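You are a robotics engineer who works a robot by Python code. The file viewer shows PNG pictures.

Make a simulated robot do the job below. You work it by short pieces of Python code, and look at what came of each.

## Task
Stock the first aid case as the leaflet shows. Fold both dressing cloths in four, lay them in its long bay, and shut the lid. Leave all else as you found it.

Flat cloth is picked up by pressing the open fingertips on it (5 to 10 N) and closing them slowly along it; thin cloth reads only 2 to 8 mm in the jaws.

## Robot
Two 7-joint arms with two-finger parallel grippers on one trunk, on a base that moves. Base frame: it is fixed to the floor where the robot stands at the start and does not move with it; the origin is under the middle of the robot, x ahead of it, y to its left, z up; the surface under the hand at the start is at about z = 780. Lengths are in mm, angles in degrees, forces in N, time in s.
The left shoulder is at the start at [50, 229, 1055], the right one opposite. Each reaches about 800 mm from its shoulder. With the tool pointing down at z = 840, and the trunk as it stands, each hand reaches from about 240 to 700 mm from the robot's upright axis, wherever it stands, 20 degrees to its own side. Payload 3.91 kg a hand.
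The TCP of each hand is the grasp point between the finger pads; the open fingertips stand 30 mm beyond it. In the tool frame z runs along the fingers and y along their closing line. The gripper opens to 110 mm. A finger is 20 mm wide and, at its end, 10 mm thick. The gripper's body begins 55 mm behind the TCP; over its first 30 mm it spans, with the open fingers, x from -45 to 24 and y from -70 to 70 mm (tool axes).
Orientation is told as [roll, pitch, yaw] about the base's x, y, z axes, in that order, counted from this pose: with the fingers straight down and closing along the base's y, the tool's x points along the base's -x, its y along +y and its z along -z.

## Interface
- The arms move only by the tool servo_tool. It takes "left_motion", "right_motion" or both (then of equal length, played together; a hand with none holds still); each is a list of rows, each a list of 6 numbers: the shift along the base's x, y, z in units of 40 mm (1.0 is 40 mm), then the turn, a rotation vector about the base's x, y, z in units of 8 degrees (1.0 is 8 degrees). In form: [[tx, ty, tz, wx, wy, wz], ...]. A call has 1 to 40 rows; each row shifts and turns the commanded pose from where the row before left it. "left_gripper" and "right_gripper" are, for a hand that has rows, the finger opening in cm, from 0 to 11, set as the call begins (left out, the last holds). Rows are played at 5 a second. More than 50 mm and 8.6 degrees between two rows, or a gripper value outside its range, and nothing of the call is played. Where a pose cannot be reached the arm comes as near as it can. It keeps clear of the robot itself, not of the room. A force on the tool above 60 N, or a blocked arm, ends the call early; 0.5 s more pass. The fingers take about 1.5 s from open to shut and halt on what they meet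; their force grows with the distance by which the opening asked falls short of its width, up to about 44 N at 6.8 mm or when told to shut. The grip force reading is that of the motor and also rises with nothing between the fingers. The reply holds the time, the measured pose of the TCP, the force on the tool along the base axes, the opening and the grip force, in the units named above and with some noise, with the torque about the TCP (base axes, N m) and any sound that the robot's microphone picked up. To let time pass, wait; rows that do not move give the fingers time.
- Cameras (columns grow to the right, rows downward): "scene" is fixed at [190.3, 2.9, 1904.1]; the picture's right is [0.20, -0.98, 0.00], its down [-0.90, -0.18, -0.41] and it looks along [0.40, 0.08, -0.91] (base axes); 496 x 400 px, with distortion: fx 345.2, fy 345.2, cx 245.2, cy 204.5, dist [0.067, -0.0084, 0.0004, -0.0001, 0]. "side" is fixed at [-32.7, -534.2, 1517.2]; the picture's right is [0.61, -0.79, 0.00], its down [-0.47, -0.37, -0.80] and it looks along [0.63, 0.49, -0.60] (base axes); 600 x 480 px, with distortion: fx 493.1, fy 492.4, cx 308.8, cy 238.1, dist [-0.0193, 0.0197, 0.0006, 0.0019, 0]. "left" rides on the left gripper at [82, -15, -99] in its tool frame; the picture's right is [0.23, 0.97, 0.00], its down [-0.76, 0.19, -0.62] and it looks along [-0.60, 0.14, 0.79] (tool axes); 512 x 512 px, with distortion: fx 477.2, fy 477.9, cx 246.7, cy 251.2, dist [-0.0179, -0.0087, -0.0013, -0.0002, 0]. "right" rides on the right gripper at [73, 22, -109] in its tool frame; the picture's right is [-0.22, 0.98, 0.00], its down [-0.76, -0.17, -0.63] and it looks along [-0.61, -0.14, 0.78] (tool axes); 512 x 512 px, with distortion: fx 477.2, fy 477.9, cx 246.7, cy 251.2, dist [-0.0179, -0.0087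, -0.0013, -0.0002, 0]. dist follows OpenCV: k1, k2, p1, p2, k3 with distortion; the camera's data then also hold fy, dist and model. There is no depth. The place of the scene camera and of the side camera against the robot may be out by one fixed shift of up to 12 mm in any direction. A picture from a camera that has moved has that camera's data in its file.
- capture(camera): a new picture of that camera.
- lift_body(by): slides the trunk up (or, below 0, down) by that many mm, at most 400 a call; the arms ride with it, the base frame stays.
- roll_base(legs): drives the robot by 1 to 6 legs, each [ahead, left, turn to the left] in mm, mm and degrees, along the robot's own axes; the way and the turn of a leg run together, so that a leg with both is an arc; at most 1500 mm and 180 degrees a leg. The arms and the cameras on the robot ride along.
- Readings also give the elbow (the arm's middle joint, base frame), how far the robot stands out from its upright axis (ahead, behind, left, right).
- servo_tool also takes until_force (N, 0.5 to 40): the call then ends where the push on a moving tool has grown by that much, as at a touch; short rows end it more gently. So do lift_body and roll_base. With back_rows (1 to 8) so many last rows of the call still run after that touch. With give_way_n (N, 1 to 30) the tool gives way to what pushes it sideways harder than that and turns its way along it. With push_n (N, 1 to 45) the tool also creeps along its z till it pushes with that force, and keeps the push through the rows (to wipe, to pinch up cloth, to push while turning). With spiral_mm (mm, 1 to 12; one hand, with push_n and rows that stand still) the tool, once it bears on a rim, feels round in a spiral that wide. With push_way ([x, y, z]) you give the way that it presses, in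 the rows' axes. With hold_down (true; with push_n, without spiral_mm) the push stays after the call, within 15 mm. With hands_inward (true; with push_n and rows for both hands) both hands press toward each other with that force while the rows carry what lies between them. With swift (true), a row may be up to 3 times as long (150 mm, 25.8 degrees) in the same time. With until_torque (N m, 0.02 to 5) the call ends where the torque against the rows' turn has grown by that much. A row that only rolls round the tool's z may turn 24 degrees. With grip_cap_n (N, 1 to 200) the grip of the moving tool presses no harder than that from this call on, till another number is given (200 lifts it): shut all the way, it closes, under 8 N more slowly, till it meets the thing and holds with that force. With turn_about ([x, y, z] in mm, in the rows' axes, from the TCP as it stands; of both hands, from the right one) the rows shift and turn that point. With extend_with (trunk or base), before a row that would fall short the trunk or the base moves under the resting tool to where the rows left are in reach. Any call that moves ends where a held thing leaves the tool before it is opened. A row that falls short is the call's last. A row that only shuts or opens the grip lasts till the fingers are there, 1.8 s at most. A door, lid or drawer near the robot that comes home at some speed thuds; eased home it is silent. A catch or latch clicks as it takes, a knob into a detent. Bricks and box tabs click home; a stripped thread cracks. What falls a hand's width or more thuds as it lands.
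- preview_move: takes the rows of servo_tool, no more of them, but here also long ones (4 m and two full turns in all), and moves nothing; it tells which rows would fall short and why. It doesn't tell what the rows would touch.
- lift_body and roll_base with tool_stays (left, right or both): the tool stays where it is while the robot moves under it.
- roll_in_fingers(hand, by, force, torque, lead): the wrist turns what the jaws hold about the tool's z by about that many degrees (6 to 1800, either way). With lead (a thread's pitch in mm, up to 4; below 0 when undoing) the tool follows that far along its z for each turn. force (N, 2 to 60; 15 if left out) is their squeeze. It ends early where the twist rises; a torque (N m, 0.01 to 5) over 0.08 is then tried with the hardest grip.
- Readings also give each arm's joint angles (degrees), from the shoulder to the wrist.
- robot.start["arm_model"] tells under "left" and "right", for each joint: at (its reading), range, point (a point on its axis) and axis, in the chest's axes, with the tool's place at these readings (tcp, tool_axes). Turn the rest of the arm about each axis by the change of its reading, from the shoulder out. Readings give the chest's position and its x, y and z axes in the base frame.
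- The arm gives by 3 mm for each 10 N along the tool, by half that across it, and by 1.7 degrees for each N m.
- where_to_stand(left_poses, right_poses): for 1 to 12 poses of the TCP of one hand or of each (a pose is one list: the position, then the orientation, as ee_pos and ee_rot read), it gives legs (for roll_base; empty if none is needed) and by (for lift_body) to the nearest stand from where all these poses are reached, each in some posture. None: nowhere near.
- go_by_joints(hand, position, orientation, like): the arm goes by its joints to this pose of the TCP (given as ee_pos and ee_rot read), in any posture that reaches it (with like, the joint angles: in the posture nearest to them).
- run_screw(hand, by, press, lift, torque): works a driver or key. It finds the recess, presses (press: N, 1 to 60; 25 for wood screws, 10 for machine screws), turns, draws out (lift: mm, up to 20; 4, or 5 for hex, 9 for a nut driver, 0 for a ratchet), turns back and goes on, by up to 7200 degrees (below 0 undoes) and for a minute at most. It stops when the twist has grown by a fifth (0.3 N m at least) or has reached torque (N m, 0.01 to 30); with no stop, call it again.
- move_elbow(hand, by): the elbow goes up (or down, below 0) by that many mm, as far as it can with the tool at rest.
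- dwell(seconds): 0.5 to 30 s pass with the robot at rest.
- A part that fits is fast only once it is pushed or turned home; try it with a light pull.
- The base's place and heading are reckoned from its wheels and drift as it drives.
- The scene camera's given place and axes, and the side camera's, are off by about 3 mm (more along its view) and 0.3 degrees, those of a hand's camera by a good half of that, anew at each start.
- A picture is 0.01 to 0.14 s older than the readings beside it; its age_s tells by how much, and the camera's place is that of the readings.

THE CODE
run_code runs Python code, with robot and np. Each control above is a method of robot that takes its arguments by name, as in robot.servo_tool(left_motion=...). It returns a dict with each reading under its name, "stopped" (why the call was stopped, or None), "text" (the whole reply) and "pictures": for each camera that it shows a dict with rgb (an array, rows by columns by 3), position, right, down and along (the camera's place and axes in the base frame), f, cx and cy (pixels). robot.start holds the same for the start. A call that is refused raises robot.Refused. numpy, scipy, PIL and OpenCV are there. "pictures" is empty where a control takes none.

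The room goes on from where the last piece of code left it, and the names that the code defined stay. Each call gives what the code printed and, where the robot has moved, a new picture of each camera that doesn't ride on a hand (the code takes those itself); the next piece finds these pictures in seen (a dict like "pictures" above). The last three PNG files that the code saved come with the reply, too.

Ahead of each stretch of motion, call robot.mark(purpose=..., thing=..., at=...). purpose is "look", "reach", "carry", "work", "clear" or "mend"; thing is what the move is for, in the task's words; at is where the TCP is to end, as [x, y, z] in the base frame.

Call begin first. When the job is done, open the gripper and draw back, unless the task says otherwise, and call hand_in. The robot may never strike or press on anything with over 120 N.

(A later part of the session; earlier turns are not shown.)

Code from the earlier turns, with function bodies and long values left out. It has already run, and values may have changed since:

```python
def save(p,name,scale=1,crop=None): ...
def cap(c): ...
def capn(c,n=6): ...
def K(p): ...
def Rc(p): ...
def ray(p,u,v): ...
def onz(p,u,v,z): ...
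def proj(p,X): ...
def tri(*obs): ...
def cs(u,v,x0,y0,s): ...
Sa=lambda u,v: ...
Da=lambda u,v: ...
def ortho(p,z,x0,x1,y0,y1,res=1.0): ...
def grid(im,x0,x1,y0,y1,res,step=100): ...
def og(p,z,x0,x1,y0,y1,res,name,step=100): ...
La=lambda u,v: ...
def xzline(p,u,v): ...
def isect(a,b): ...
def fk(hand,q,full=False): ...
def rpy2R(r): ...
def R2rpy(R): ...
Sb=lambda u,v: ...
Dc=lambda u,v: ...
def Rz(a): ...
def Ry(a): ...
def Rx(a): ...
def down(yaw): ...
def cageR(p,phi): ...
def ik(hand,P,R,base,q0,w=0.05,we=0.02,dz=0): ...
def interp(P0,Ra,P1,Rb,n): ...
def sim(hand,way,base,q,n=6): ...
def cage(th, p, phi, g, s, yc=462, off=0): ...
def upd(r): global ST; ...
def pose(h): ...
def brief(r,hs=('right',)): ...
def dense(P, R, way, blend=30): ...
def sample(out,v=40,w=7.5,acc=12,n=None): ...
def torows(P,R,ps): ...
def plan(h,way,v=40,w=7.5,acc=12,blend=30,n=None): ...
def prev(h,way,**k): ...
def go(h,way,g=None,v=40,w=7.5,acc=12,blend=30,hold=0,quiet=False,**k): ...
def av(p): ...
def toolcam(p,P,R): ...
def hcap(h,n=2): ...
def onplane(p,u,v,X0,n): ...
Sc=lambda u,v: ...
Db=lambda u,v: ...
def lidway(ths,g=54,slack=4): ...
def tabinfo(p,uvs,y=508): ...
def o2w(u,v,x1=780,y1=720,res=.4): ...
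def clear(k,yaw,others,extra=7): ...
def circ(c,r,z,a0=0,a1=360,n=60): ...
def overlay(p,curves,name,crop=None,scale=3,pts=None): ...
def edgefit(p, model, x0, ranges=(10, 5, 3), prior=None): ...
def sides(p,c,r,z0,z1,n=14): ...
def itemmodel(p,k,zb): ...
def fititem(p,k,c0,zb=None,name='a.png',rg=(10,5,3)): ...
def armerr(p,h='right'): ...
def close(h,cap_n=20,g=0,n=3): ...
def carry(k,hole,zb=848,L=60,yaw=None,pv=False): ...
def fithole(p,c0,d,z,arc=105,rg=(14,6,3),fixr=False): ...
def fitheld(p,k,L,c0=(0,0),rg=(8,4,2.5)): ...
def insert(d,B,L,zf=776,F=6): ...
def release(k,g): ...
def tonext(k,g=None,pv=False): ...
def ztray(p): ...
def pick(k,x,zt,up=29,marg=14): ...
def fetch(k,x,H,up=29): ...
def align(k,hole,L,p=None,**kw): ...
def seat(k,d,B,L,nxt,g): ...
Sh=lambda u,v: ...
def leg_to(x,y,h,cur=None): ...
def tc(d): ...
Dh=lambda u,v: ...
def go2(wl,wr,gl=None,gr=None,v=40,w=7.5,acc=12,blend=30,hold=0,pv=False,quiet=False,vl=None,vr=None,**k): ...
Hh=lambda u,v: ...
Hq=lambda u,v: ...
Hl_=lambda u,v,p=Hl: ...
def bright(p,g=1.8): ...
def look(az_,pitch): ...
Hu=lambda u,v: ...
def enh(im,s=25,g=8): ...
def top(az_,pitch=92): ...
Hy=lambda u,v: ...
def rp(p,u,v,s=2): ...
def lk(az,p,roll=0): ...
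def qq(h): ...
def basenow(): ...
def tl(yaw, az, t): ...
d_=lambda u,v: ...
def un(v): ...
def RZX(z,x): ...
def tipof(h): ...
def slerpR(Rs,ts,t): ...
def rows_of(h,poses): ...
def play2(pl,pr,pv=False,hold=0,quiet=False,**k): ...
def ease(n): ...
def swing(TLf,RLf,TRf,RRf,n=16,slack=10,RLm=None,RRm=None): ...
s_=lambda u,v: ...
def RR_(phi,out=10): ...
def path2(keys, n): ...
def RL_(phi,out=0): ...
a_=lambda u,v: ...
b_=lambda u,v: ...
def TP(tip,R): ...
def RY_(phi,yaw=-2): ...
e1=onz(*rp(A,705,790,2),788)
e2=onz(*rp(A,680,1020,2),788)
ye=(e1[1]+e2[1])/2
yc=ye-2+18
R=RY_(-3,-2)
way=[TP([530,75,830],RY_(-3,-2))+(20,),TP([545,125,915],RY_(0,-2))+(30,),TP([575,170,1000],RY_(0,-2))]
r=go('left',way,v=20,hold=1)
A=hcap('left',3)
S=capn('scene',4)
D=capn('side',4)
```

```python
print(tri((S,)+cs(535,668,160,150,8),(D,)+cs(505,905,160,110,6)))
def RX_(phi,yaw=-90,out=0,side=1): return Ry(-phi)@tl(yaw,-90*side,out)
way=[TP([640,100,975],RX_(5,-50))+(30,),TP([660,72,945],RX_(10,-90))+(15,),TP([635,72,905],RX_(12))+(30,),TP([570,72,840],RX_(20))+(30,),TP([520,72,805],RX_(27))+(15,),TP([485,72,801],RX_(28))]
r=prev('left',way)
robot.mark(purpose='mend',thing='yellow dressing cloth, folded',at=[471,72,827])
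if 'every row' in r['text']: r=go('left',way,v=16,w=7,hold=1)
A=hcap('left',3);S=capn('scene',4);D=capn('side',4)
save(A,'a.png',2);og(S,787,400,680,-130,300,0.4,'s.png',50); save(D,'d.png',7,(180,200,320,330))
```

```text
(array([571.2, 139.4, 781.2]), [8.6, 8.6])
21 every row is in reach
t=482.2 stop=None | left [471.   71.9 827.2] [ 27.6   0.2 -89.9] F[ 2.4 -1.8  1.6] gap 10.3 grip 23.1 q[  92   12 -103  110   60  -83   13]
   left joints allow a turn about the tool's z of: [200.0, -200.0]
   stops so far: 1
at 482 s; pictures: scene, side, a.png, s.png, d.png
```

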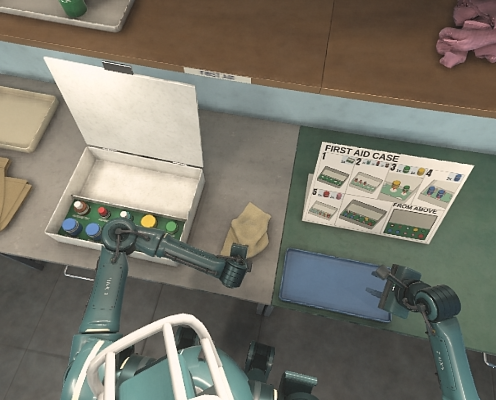

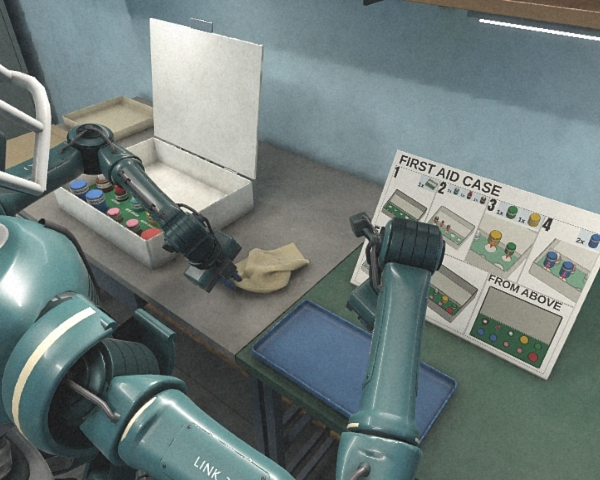

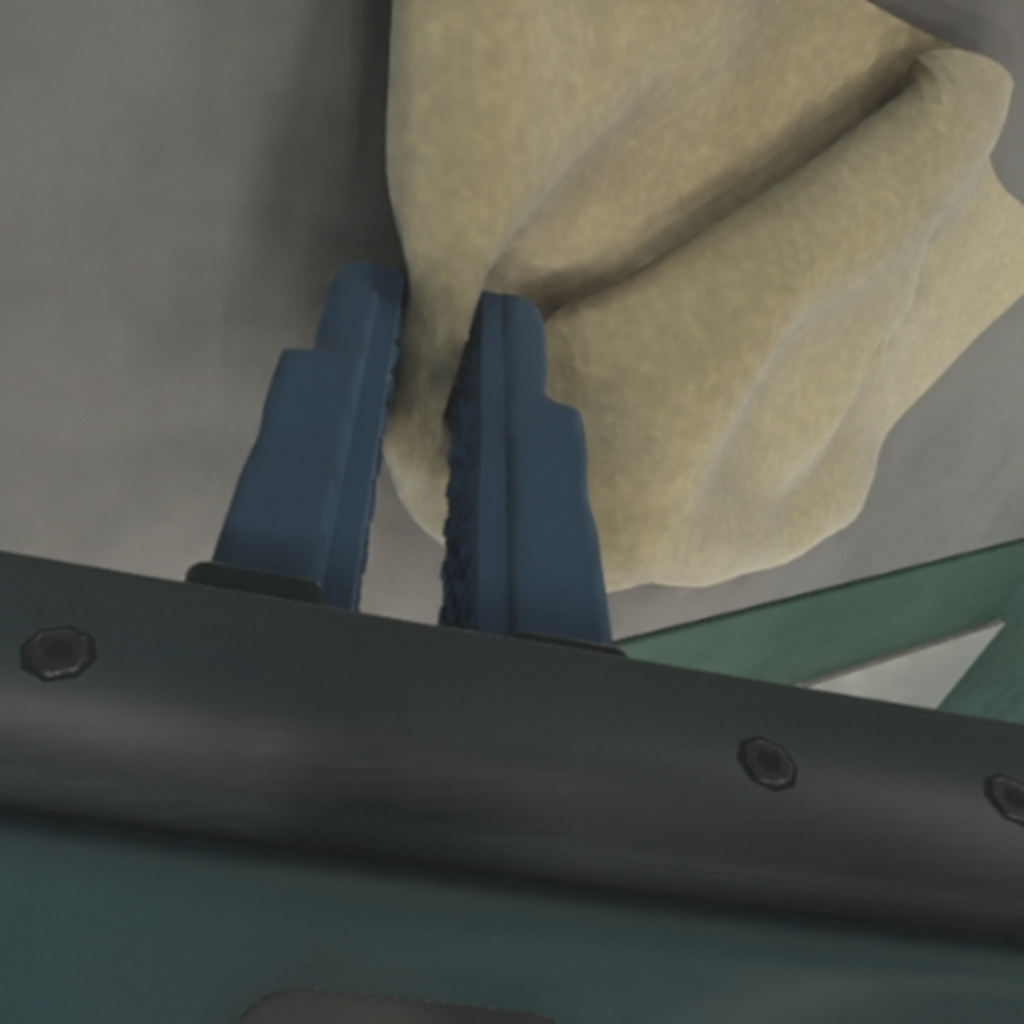

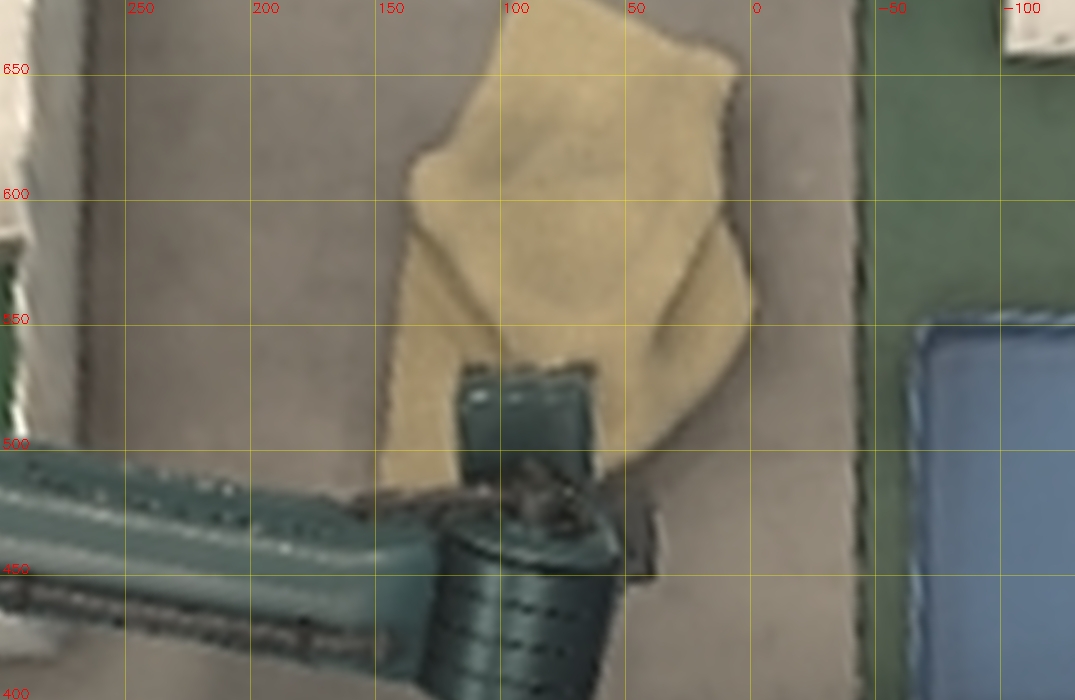

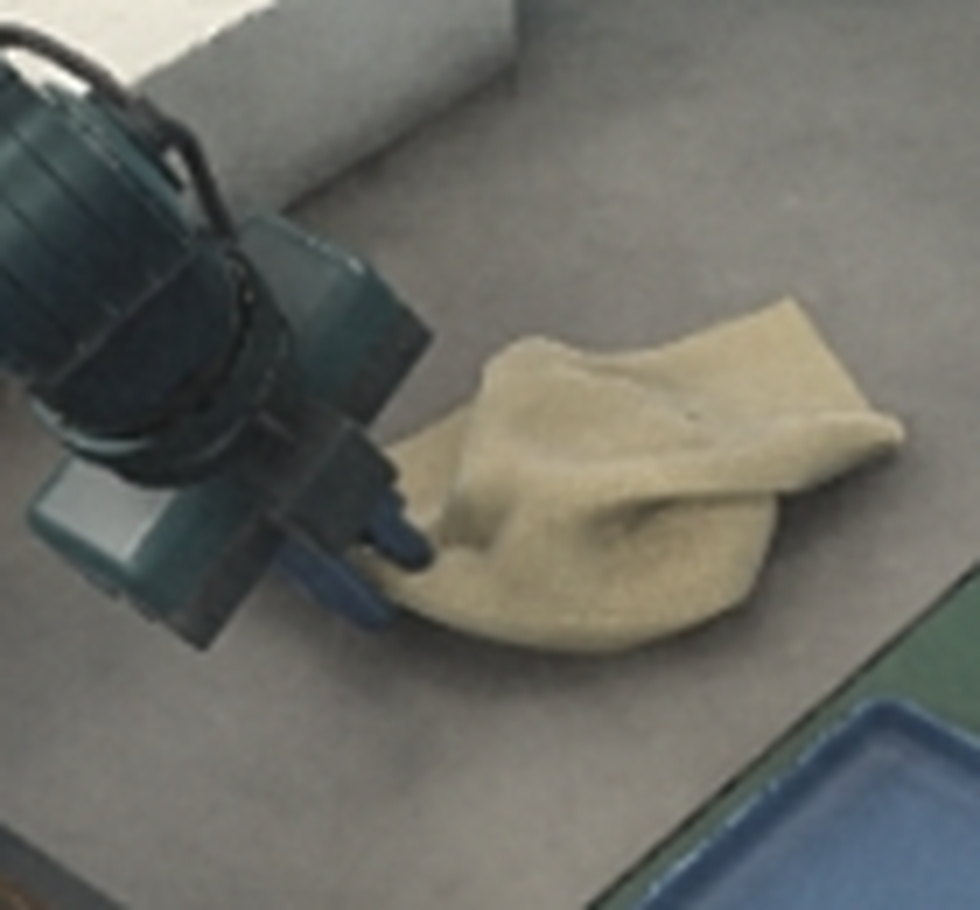

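```python
S=capn('scene',10);D=capn('side',8)
save(S,'s.png',14,(212,192,282,268)); save(D,'d.png',11,(222,232,318,300))
```

```text
at 482 s; pictures: s.png, d.png
```

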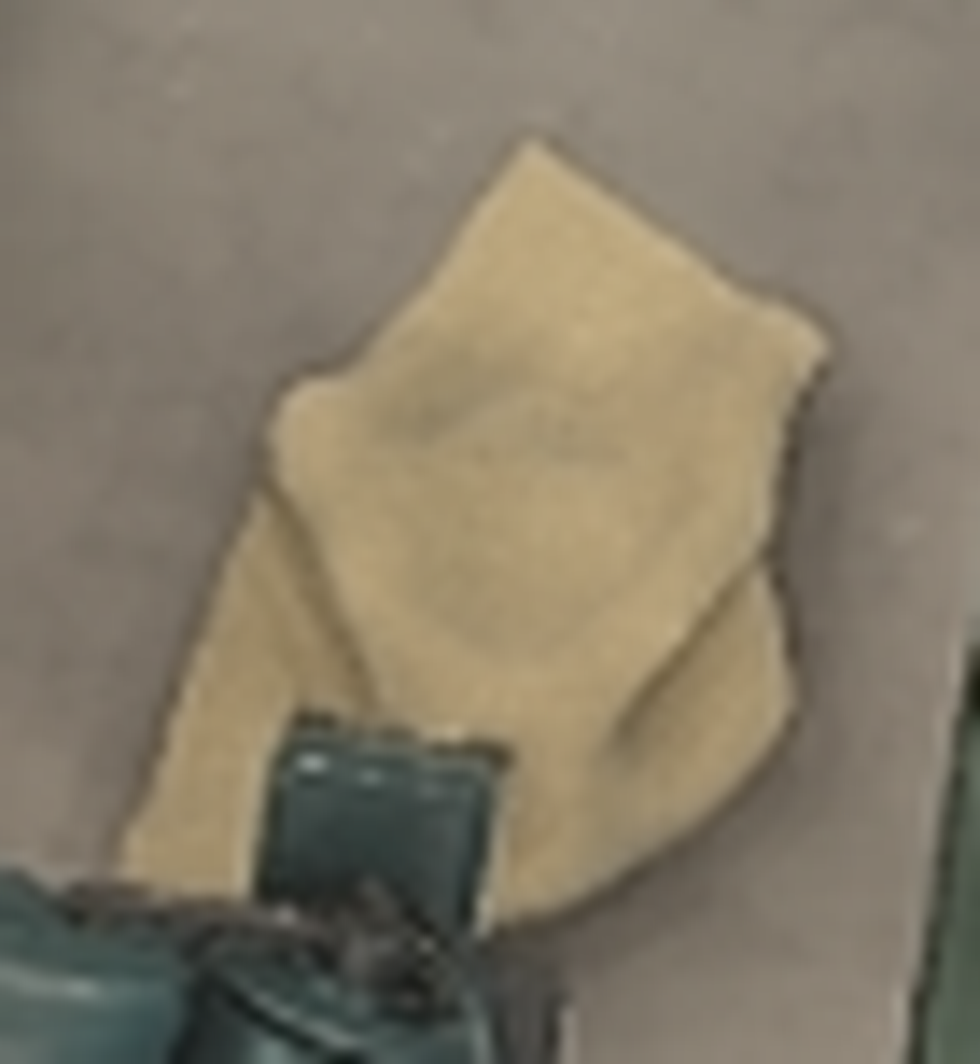

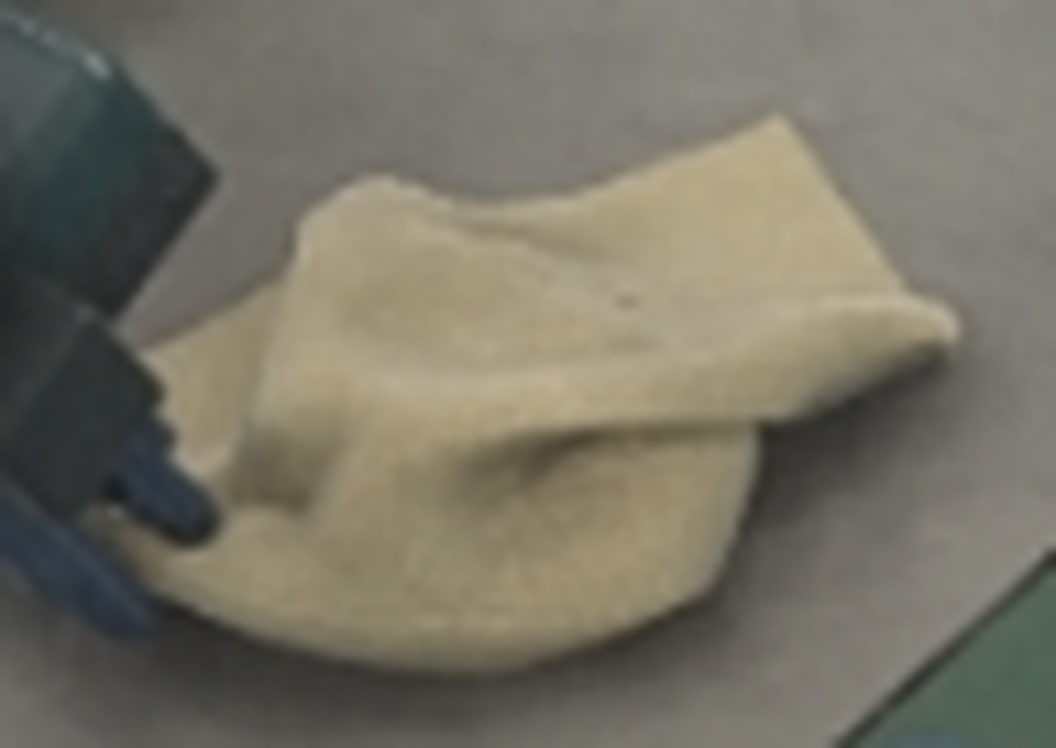

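```python
C=onz(S,*cs(533,138,212,192,14),787);E1=onz(S,*cs(735,295,212,192,14),787);E2=onz(S,*cs(420,295,212,192,14),787)
print(C,np.degrees(np.arctan2(*(E1-C)[1::-1])),np.degrees(np.arctan2(*(E2-C)[1::-1])))
robot.mark(purpose='mend',thing='yellow dressing cloth',at=[635,85,865])
r=go('left',[TP([435,72,806],RX_(22))],v=15)
r=upd(robot.servo_tool(left_motion=[[0]*6]*2,left_gripper=3.2))
way=[TP([432,72,850],RX_(15))+(25,),TP([520,80,885],tl(-60,0,10))+(40,),TP([C[0]-50-22,C[1]-6,840],look(-22,6))]
r=prev('left',way)
r=go('left',way,v=35,hold=1)
A=hcap('left',3);S=capn('scene',4)
save(np.rot90(A['rgb'],2).copy(),'a.png',2);og(A,782,560,720,10,170,0.2,'o.png',10)
```

```text
[694.   88.1 787. ] -119.27604243987955 157.94819555865877
t=483.7 stop=None | left [424.1  72.2 833.8] [ 22.2   0.  -90.2] F[ 2.7 -2.   1.7] gap 10.3 grip 22.9 q[  92   12 -100  116   66  -87   16]
   left joints allow a turn about the tool's z of: [190.0, -170.0]
   stops so far: 1
14 every row is in reach
t=487.7 stop=None | left [619.3  83.3 869.3] [ -0.3  -6.1 -22. ] F[ 0.4 -0.2  0.6] gap 32.4 grip 0.1 q[ 90   5 -88  59  86 -86  32]
   left joints allow a turn about the tool's z of: [200.0, -140.0]
   stops so far: 1
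at 488 s; pictures: scene, side, a.png, o.png
```

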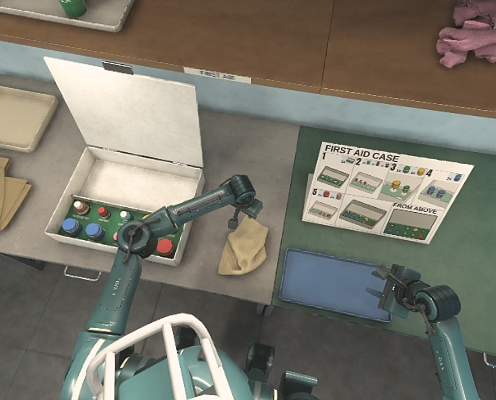

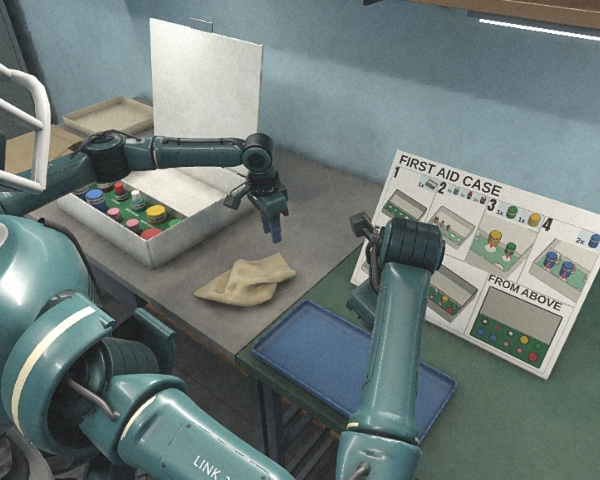

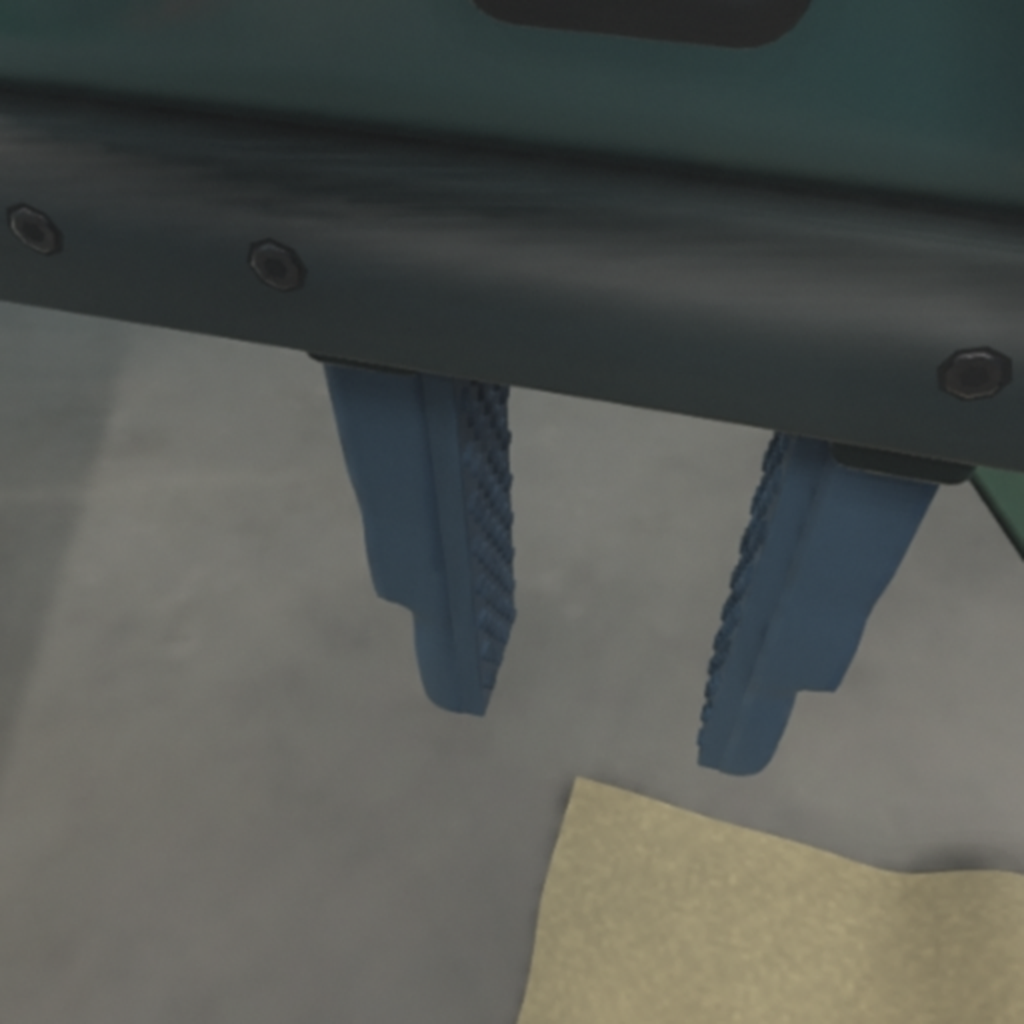

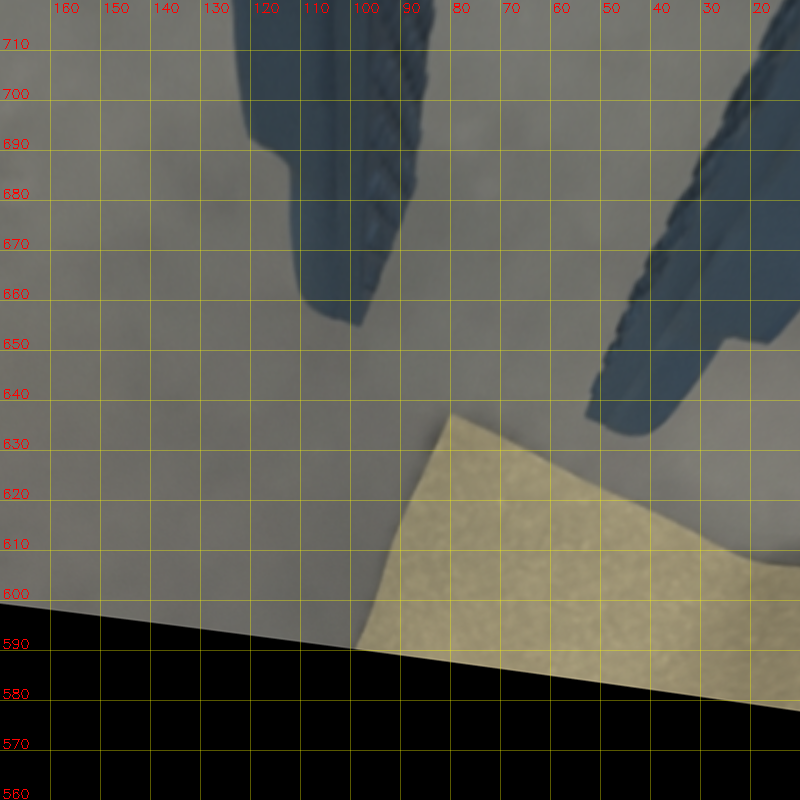

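```python
def pinch(h,tip,R,g,push=7,z0=792,cap=30,n=8):
    tip=np.array(tip,float)
    go(h,[TP([tip[0],tip[1],z0+18],R)+(6,),TP([tip[0],tip[1],z0],R)],g=g,v=14,quiet=True)
    go(h,[TP([tip[0],tip[1],772],R)],v=4,until_force=5,quiet=True);print('touch',tipof(h))
    m=h+'_motion';gg=h+'_gripper'
    r=upd(robot.servo_tool(**{m:[[0]*6]*3},push_n=push,push_way=[0,0,-1]));print(r[h+'_force'],r[h+'_torque'])
    r=upd(robot.servo_tool(**{m:[[0]*6]*n,gg:0},grip_cap_n=7.5,push_n=push,push_way=[0,0,-1]));print(r[h+'_finger_gap'])
    r=upd(robot.servo_tool(**{m:[[0]*6]*2,gg:0},grip_cap_n=cap));brief(r,(h,));return r
robot.mark(purpose='mend',thing='yellow dressing cloth, corner',at=[621,73,812])
r=pinch('left',[621.5,72.5],look(-24,2),32)
A=hcap('left',3);save(np.rot90(A['rgb'],2).copy(),'a.png',2)
```

```text
touch [620.9  71.9 781.6]
[0.4, -0.3, 7.4] [-0.21, 0.11, 0.02]
2.2
t=496.1 stop=None | left [620.3  72.  811.1] [ -0.2  -1.9 -24. ] F[ 0.5 -0.9  7.3] gap 1.9 grip 26.7 q[ 84  -1 -89  48  84 -85  26]
   left joints allow a turn about the tool's z of: [190.0, -150.0]
   stops so far: 1
at 496 s; pictures: scene, side, a.png
```

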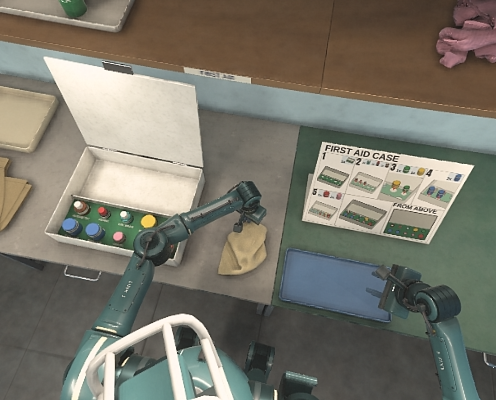

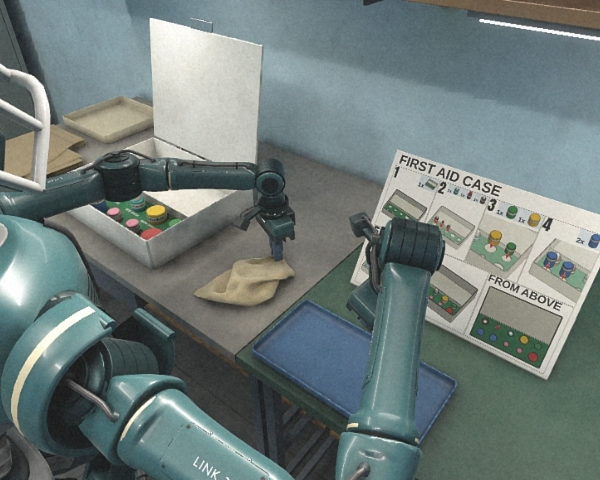

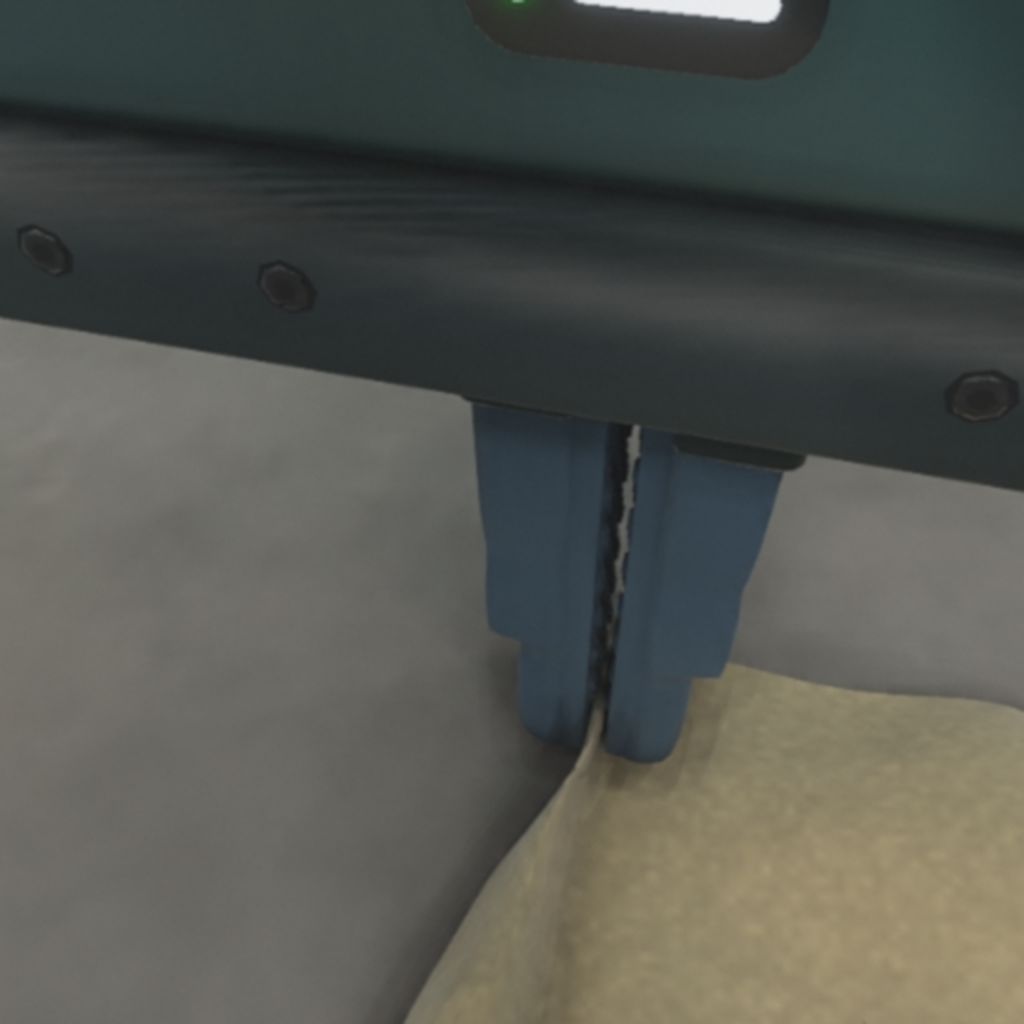

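```python
wl=[(np.array([590,85,900.]),look(-20,4),40),(np.array([570,130,1100.]),tl(20,-40,14),50),(np.array([570,165,1235.]),tl(65,-40,24))]
wr=[(np.array([440,-240,1000.]),tl(-110,55,45),40),(np.array([480,-80,1010.]),lk(62,78,180))]
r=go2(wl,wr,pv=True,v=28,w=6)
robot.mark(purpose='mend',thing='yellow dressing cloth',at=[570,165,1235])
if 'every row' in r['text']: r=go2(wl,wr,v=28,w=6,hold=5)
S=capn('scene',6); D=capn('side',6); B=hcap('right',3)
save(S,'s.png',8,(160,130,280,260)); save(D,'d.png',5,(150,40,310,260)); save(B,'b.png',2)
```

```text
21 every row is in reach
t=501.4 stop=None | left [ 570.2  165.2 1232. ] [-23.1   6.3  63.7] F[-4.2  3.  -2.2] gap 1.9 grip 27.3 q[ 120   16  -69   58   98 -106  115] | right [ 480.4  -79.8 1010.3] [   0.4   78.  -117.7] F[-0.1 -0.4  0.6] gap 33.8 grip 0.0 q[ 112   80 -114  126  -24   18  -67]
   left joints allow a turn about the tool's z of: [280.0, -60.0]
   right joints allow a turn about the tool's z of: [270.0, -120.0]
   stops so far: 1
at 503 s; pictures: scene, side, s.png, d.png, b.png
```

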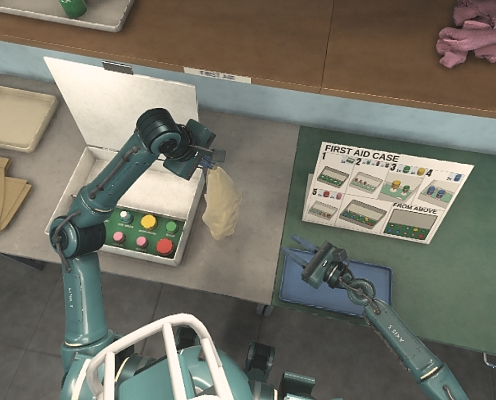

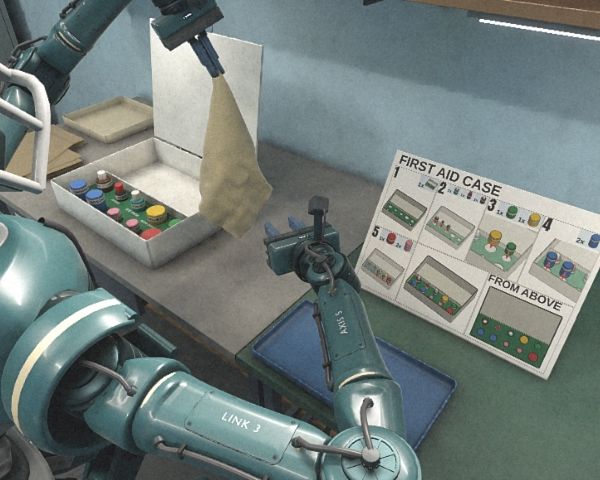

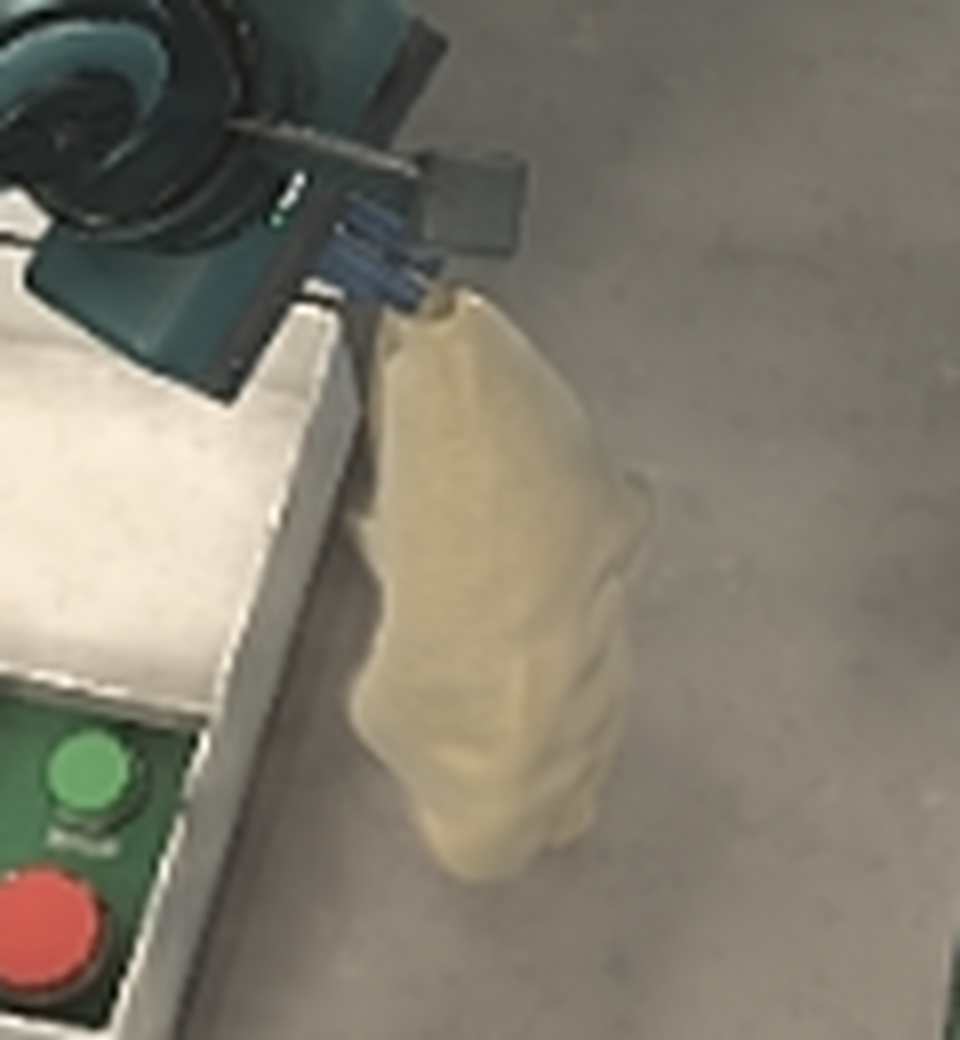

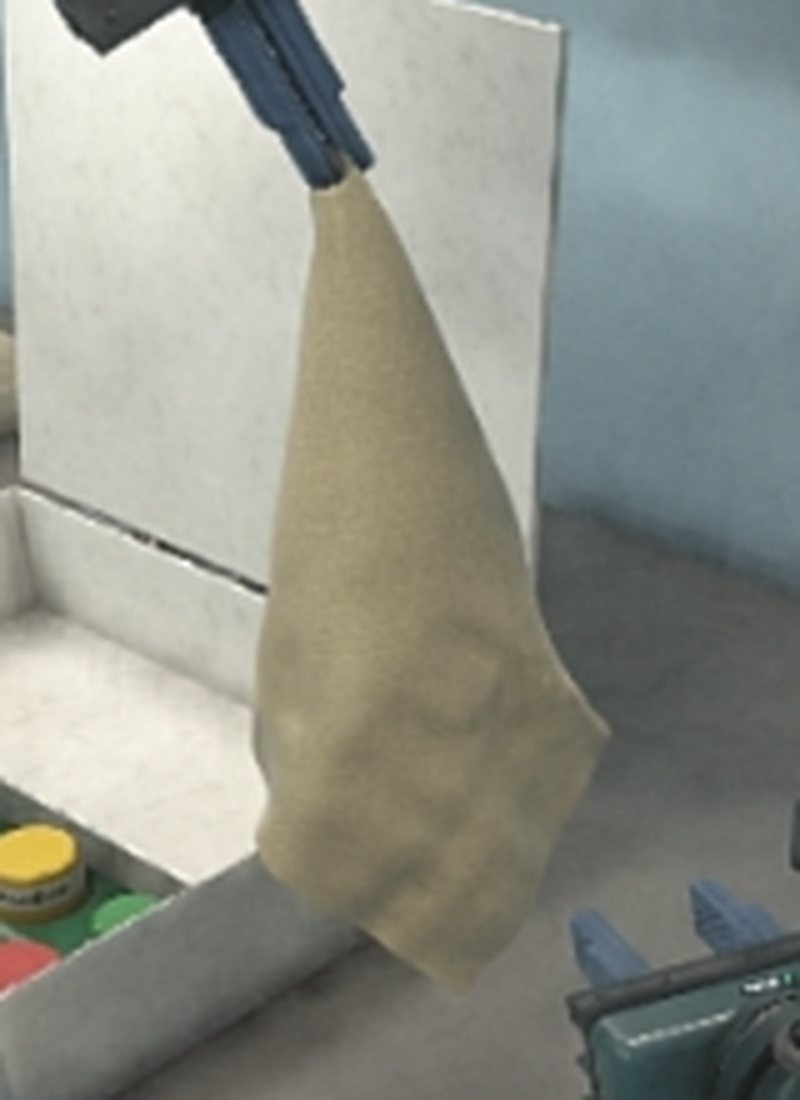

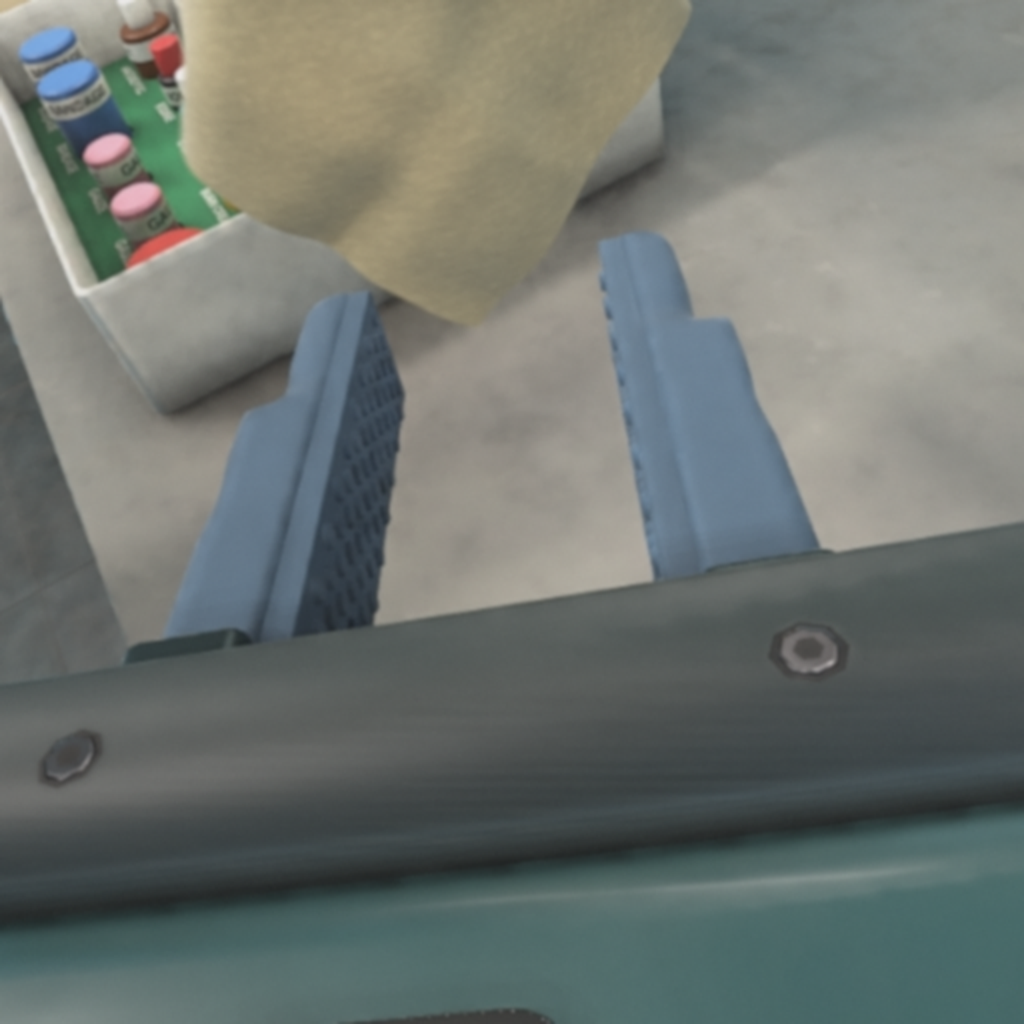

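```python
S=capn('scene',8); D=capn('side',6); B=hcap('right',3);A=hcap('left',3)
s_=lambda u,v:(S,)+cs(u,v,160,130,8)
d_=lambda u,v:(D,)+cs(u,v,150,40,5)
b_=lambda u,v:(B,)+cs(u,v,0,0,2)
T=tipof('left')+[1,2,7]
for nm,ob in [('p',(s_(640,478),d_(610,735))),('p2',(d_(610,735),b_(692,8))),('p3',(s_(640,478),b_(692,8))),('bot',(d_(462,993),b_(478,322))),('l',(d_(258,850),b_(190,165)))]:
    X,e=tri(*ob);print(nm,X,e,np.linalg.norm(X-T))
save(S,'s.png',16,(192,160,252,248)); save(A,'a.png',2)
```

```text
p [656.5 111.5 953.6] [4.0, 4.0] 273.19713591094785
p2 [666.7 120.5 939.1] [7.8, 7.8] 288.4448216229115
p3 [660.1 116.1 935.8] [1.4, 1.4] 290.2325545648829
bot [538.9  88.5 888.2] [3.9, 3.9] 333.5855086257276
l [482.3 140.1 963.7] [8.6, 8.6] 267.2774847637699
at 504 s; pictures: s.png, a.png
```

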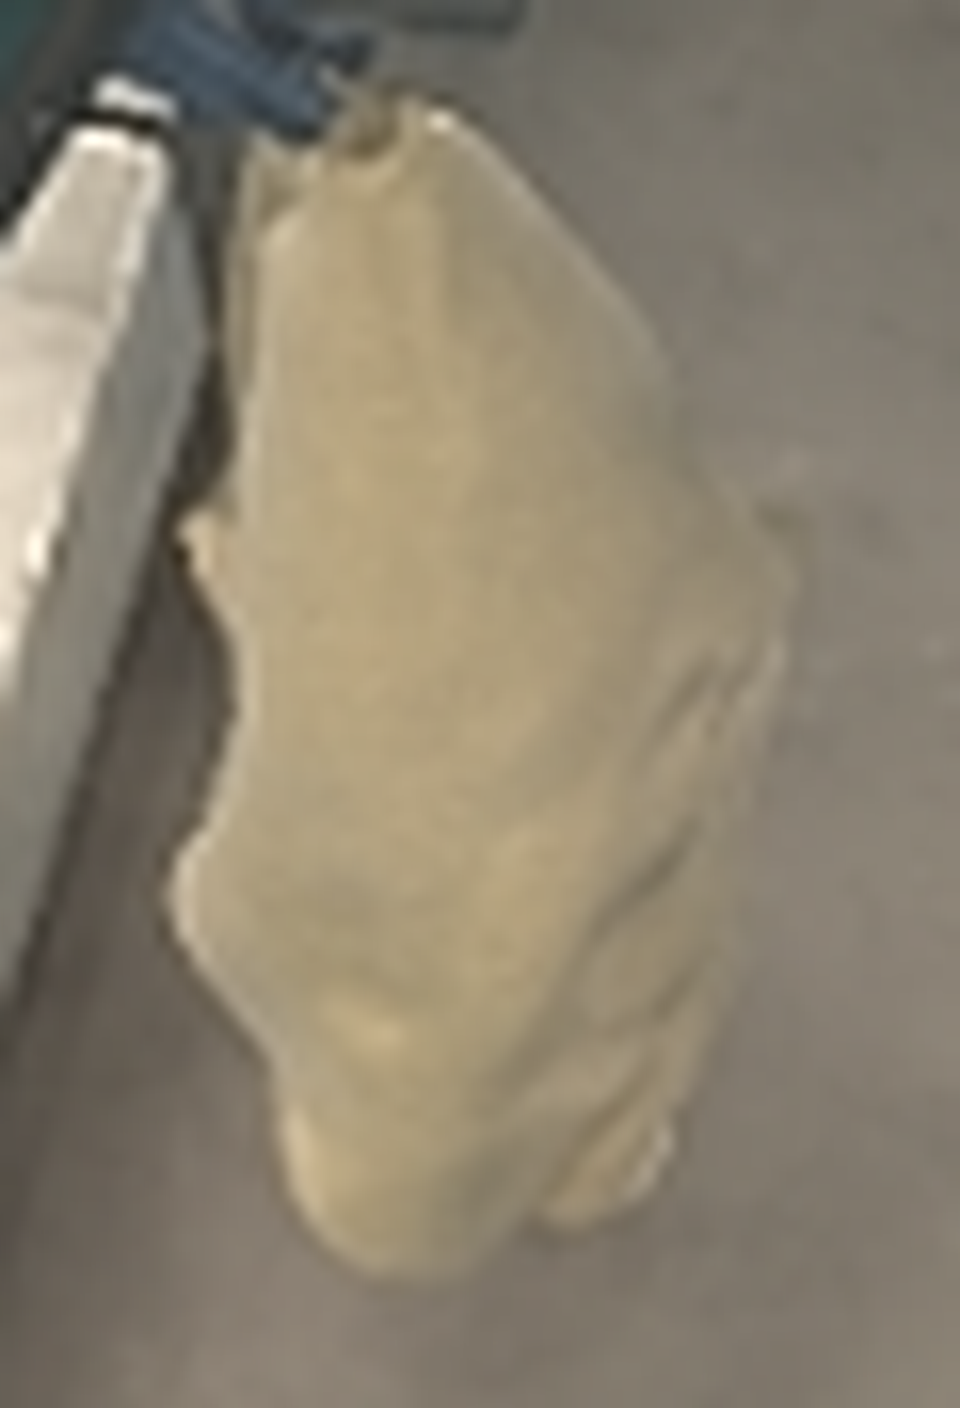

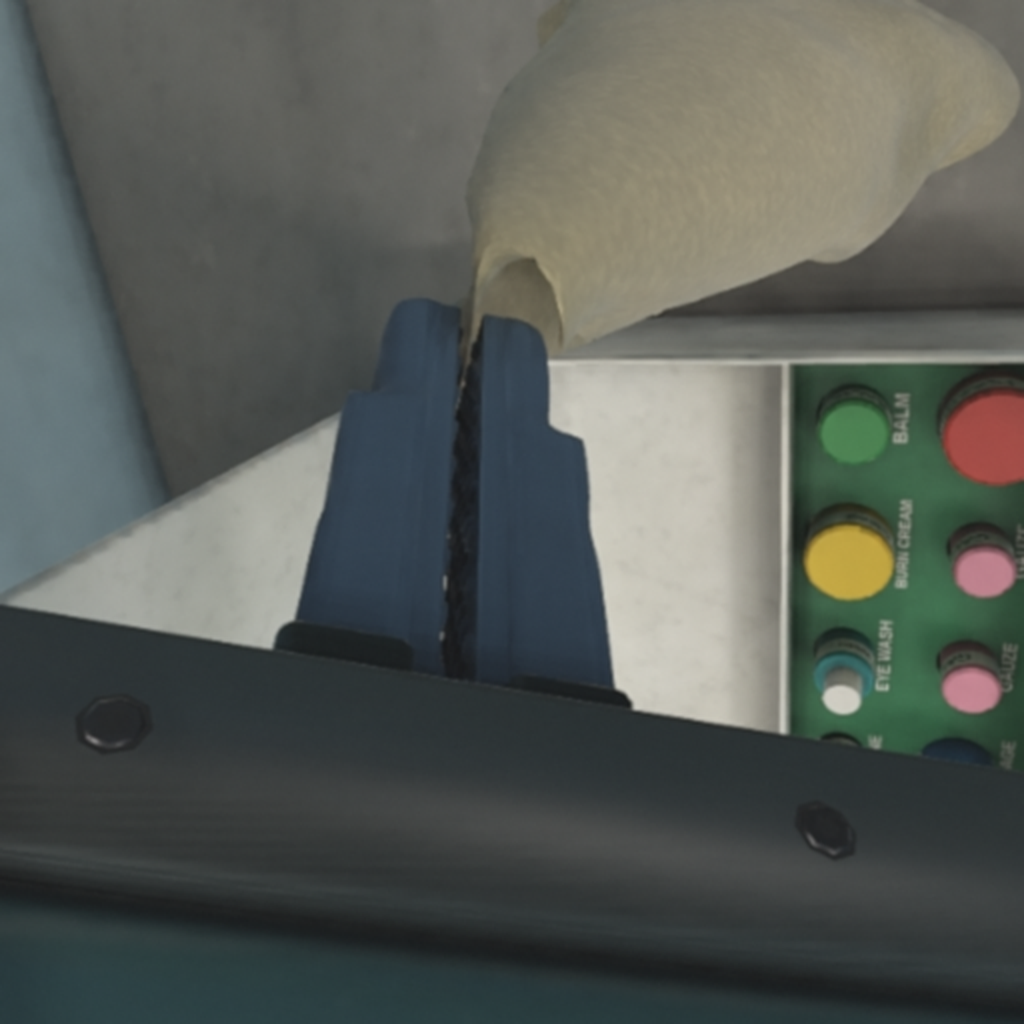

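```python
way=[(np.array([565,165,1235.]),tl(-20,-40,22),5),(np.array([560,165,1237.]),tl(-105,-40,22))]
r=prev('left',way,w=8)
robot.mark(purpose='mend',thing='yellow dressing cloth',at=[560,165,1237])
r=go('left',way,w=8,hold=6)
S=capn('scene',6); D=capn('side',6); B=hcap('right',3)
save(S,'s.png',10,(170,140,270,250)); save(D,'d.png',5,(150,40,310,260)); save(B,'b.png',2)
```

```text
25 every row is in reach
t=509.9 stop=None | left [ 559.7  165.8 1236.9] [  19.9   -9.4 -106.8] F[ 2.  -1.3  0.8] gap 1.9 grip 26.9 q[ 121   16  -69   58  100 -108  -54]
   left joints allow a turn about the tool's z of: [110.0, -230.0]
   stops so far: 1
at 511 s; pictures: scene, side, s.png, d.png, b.png
```

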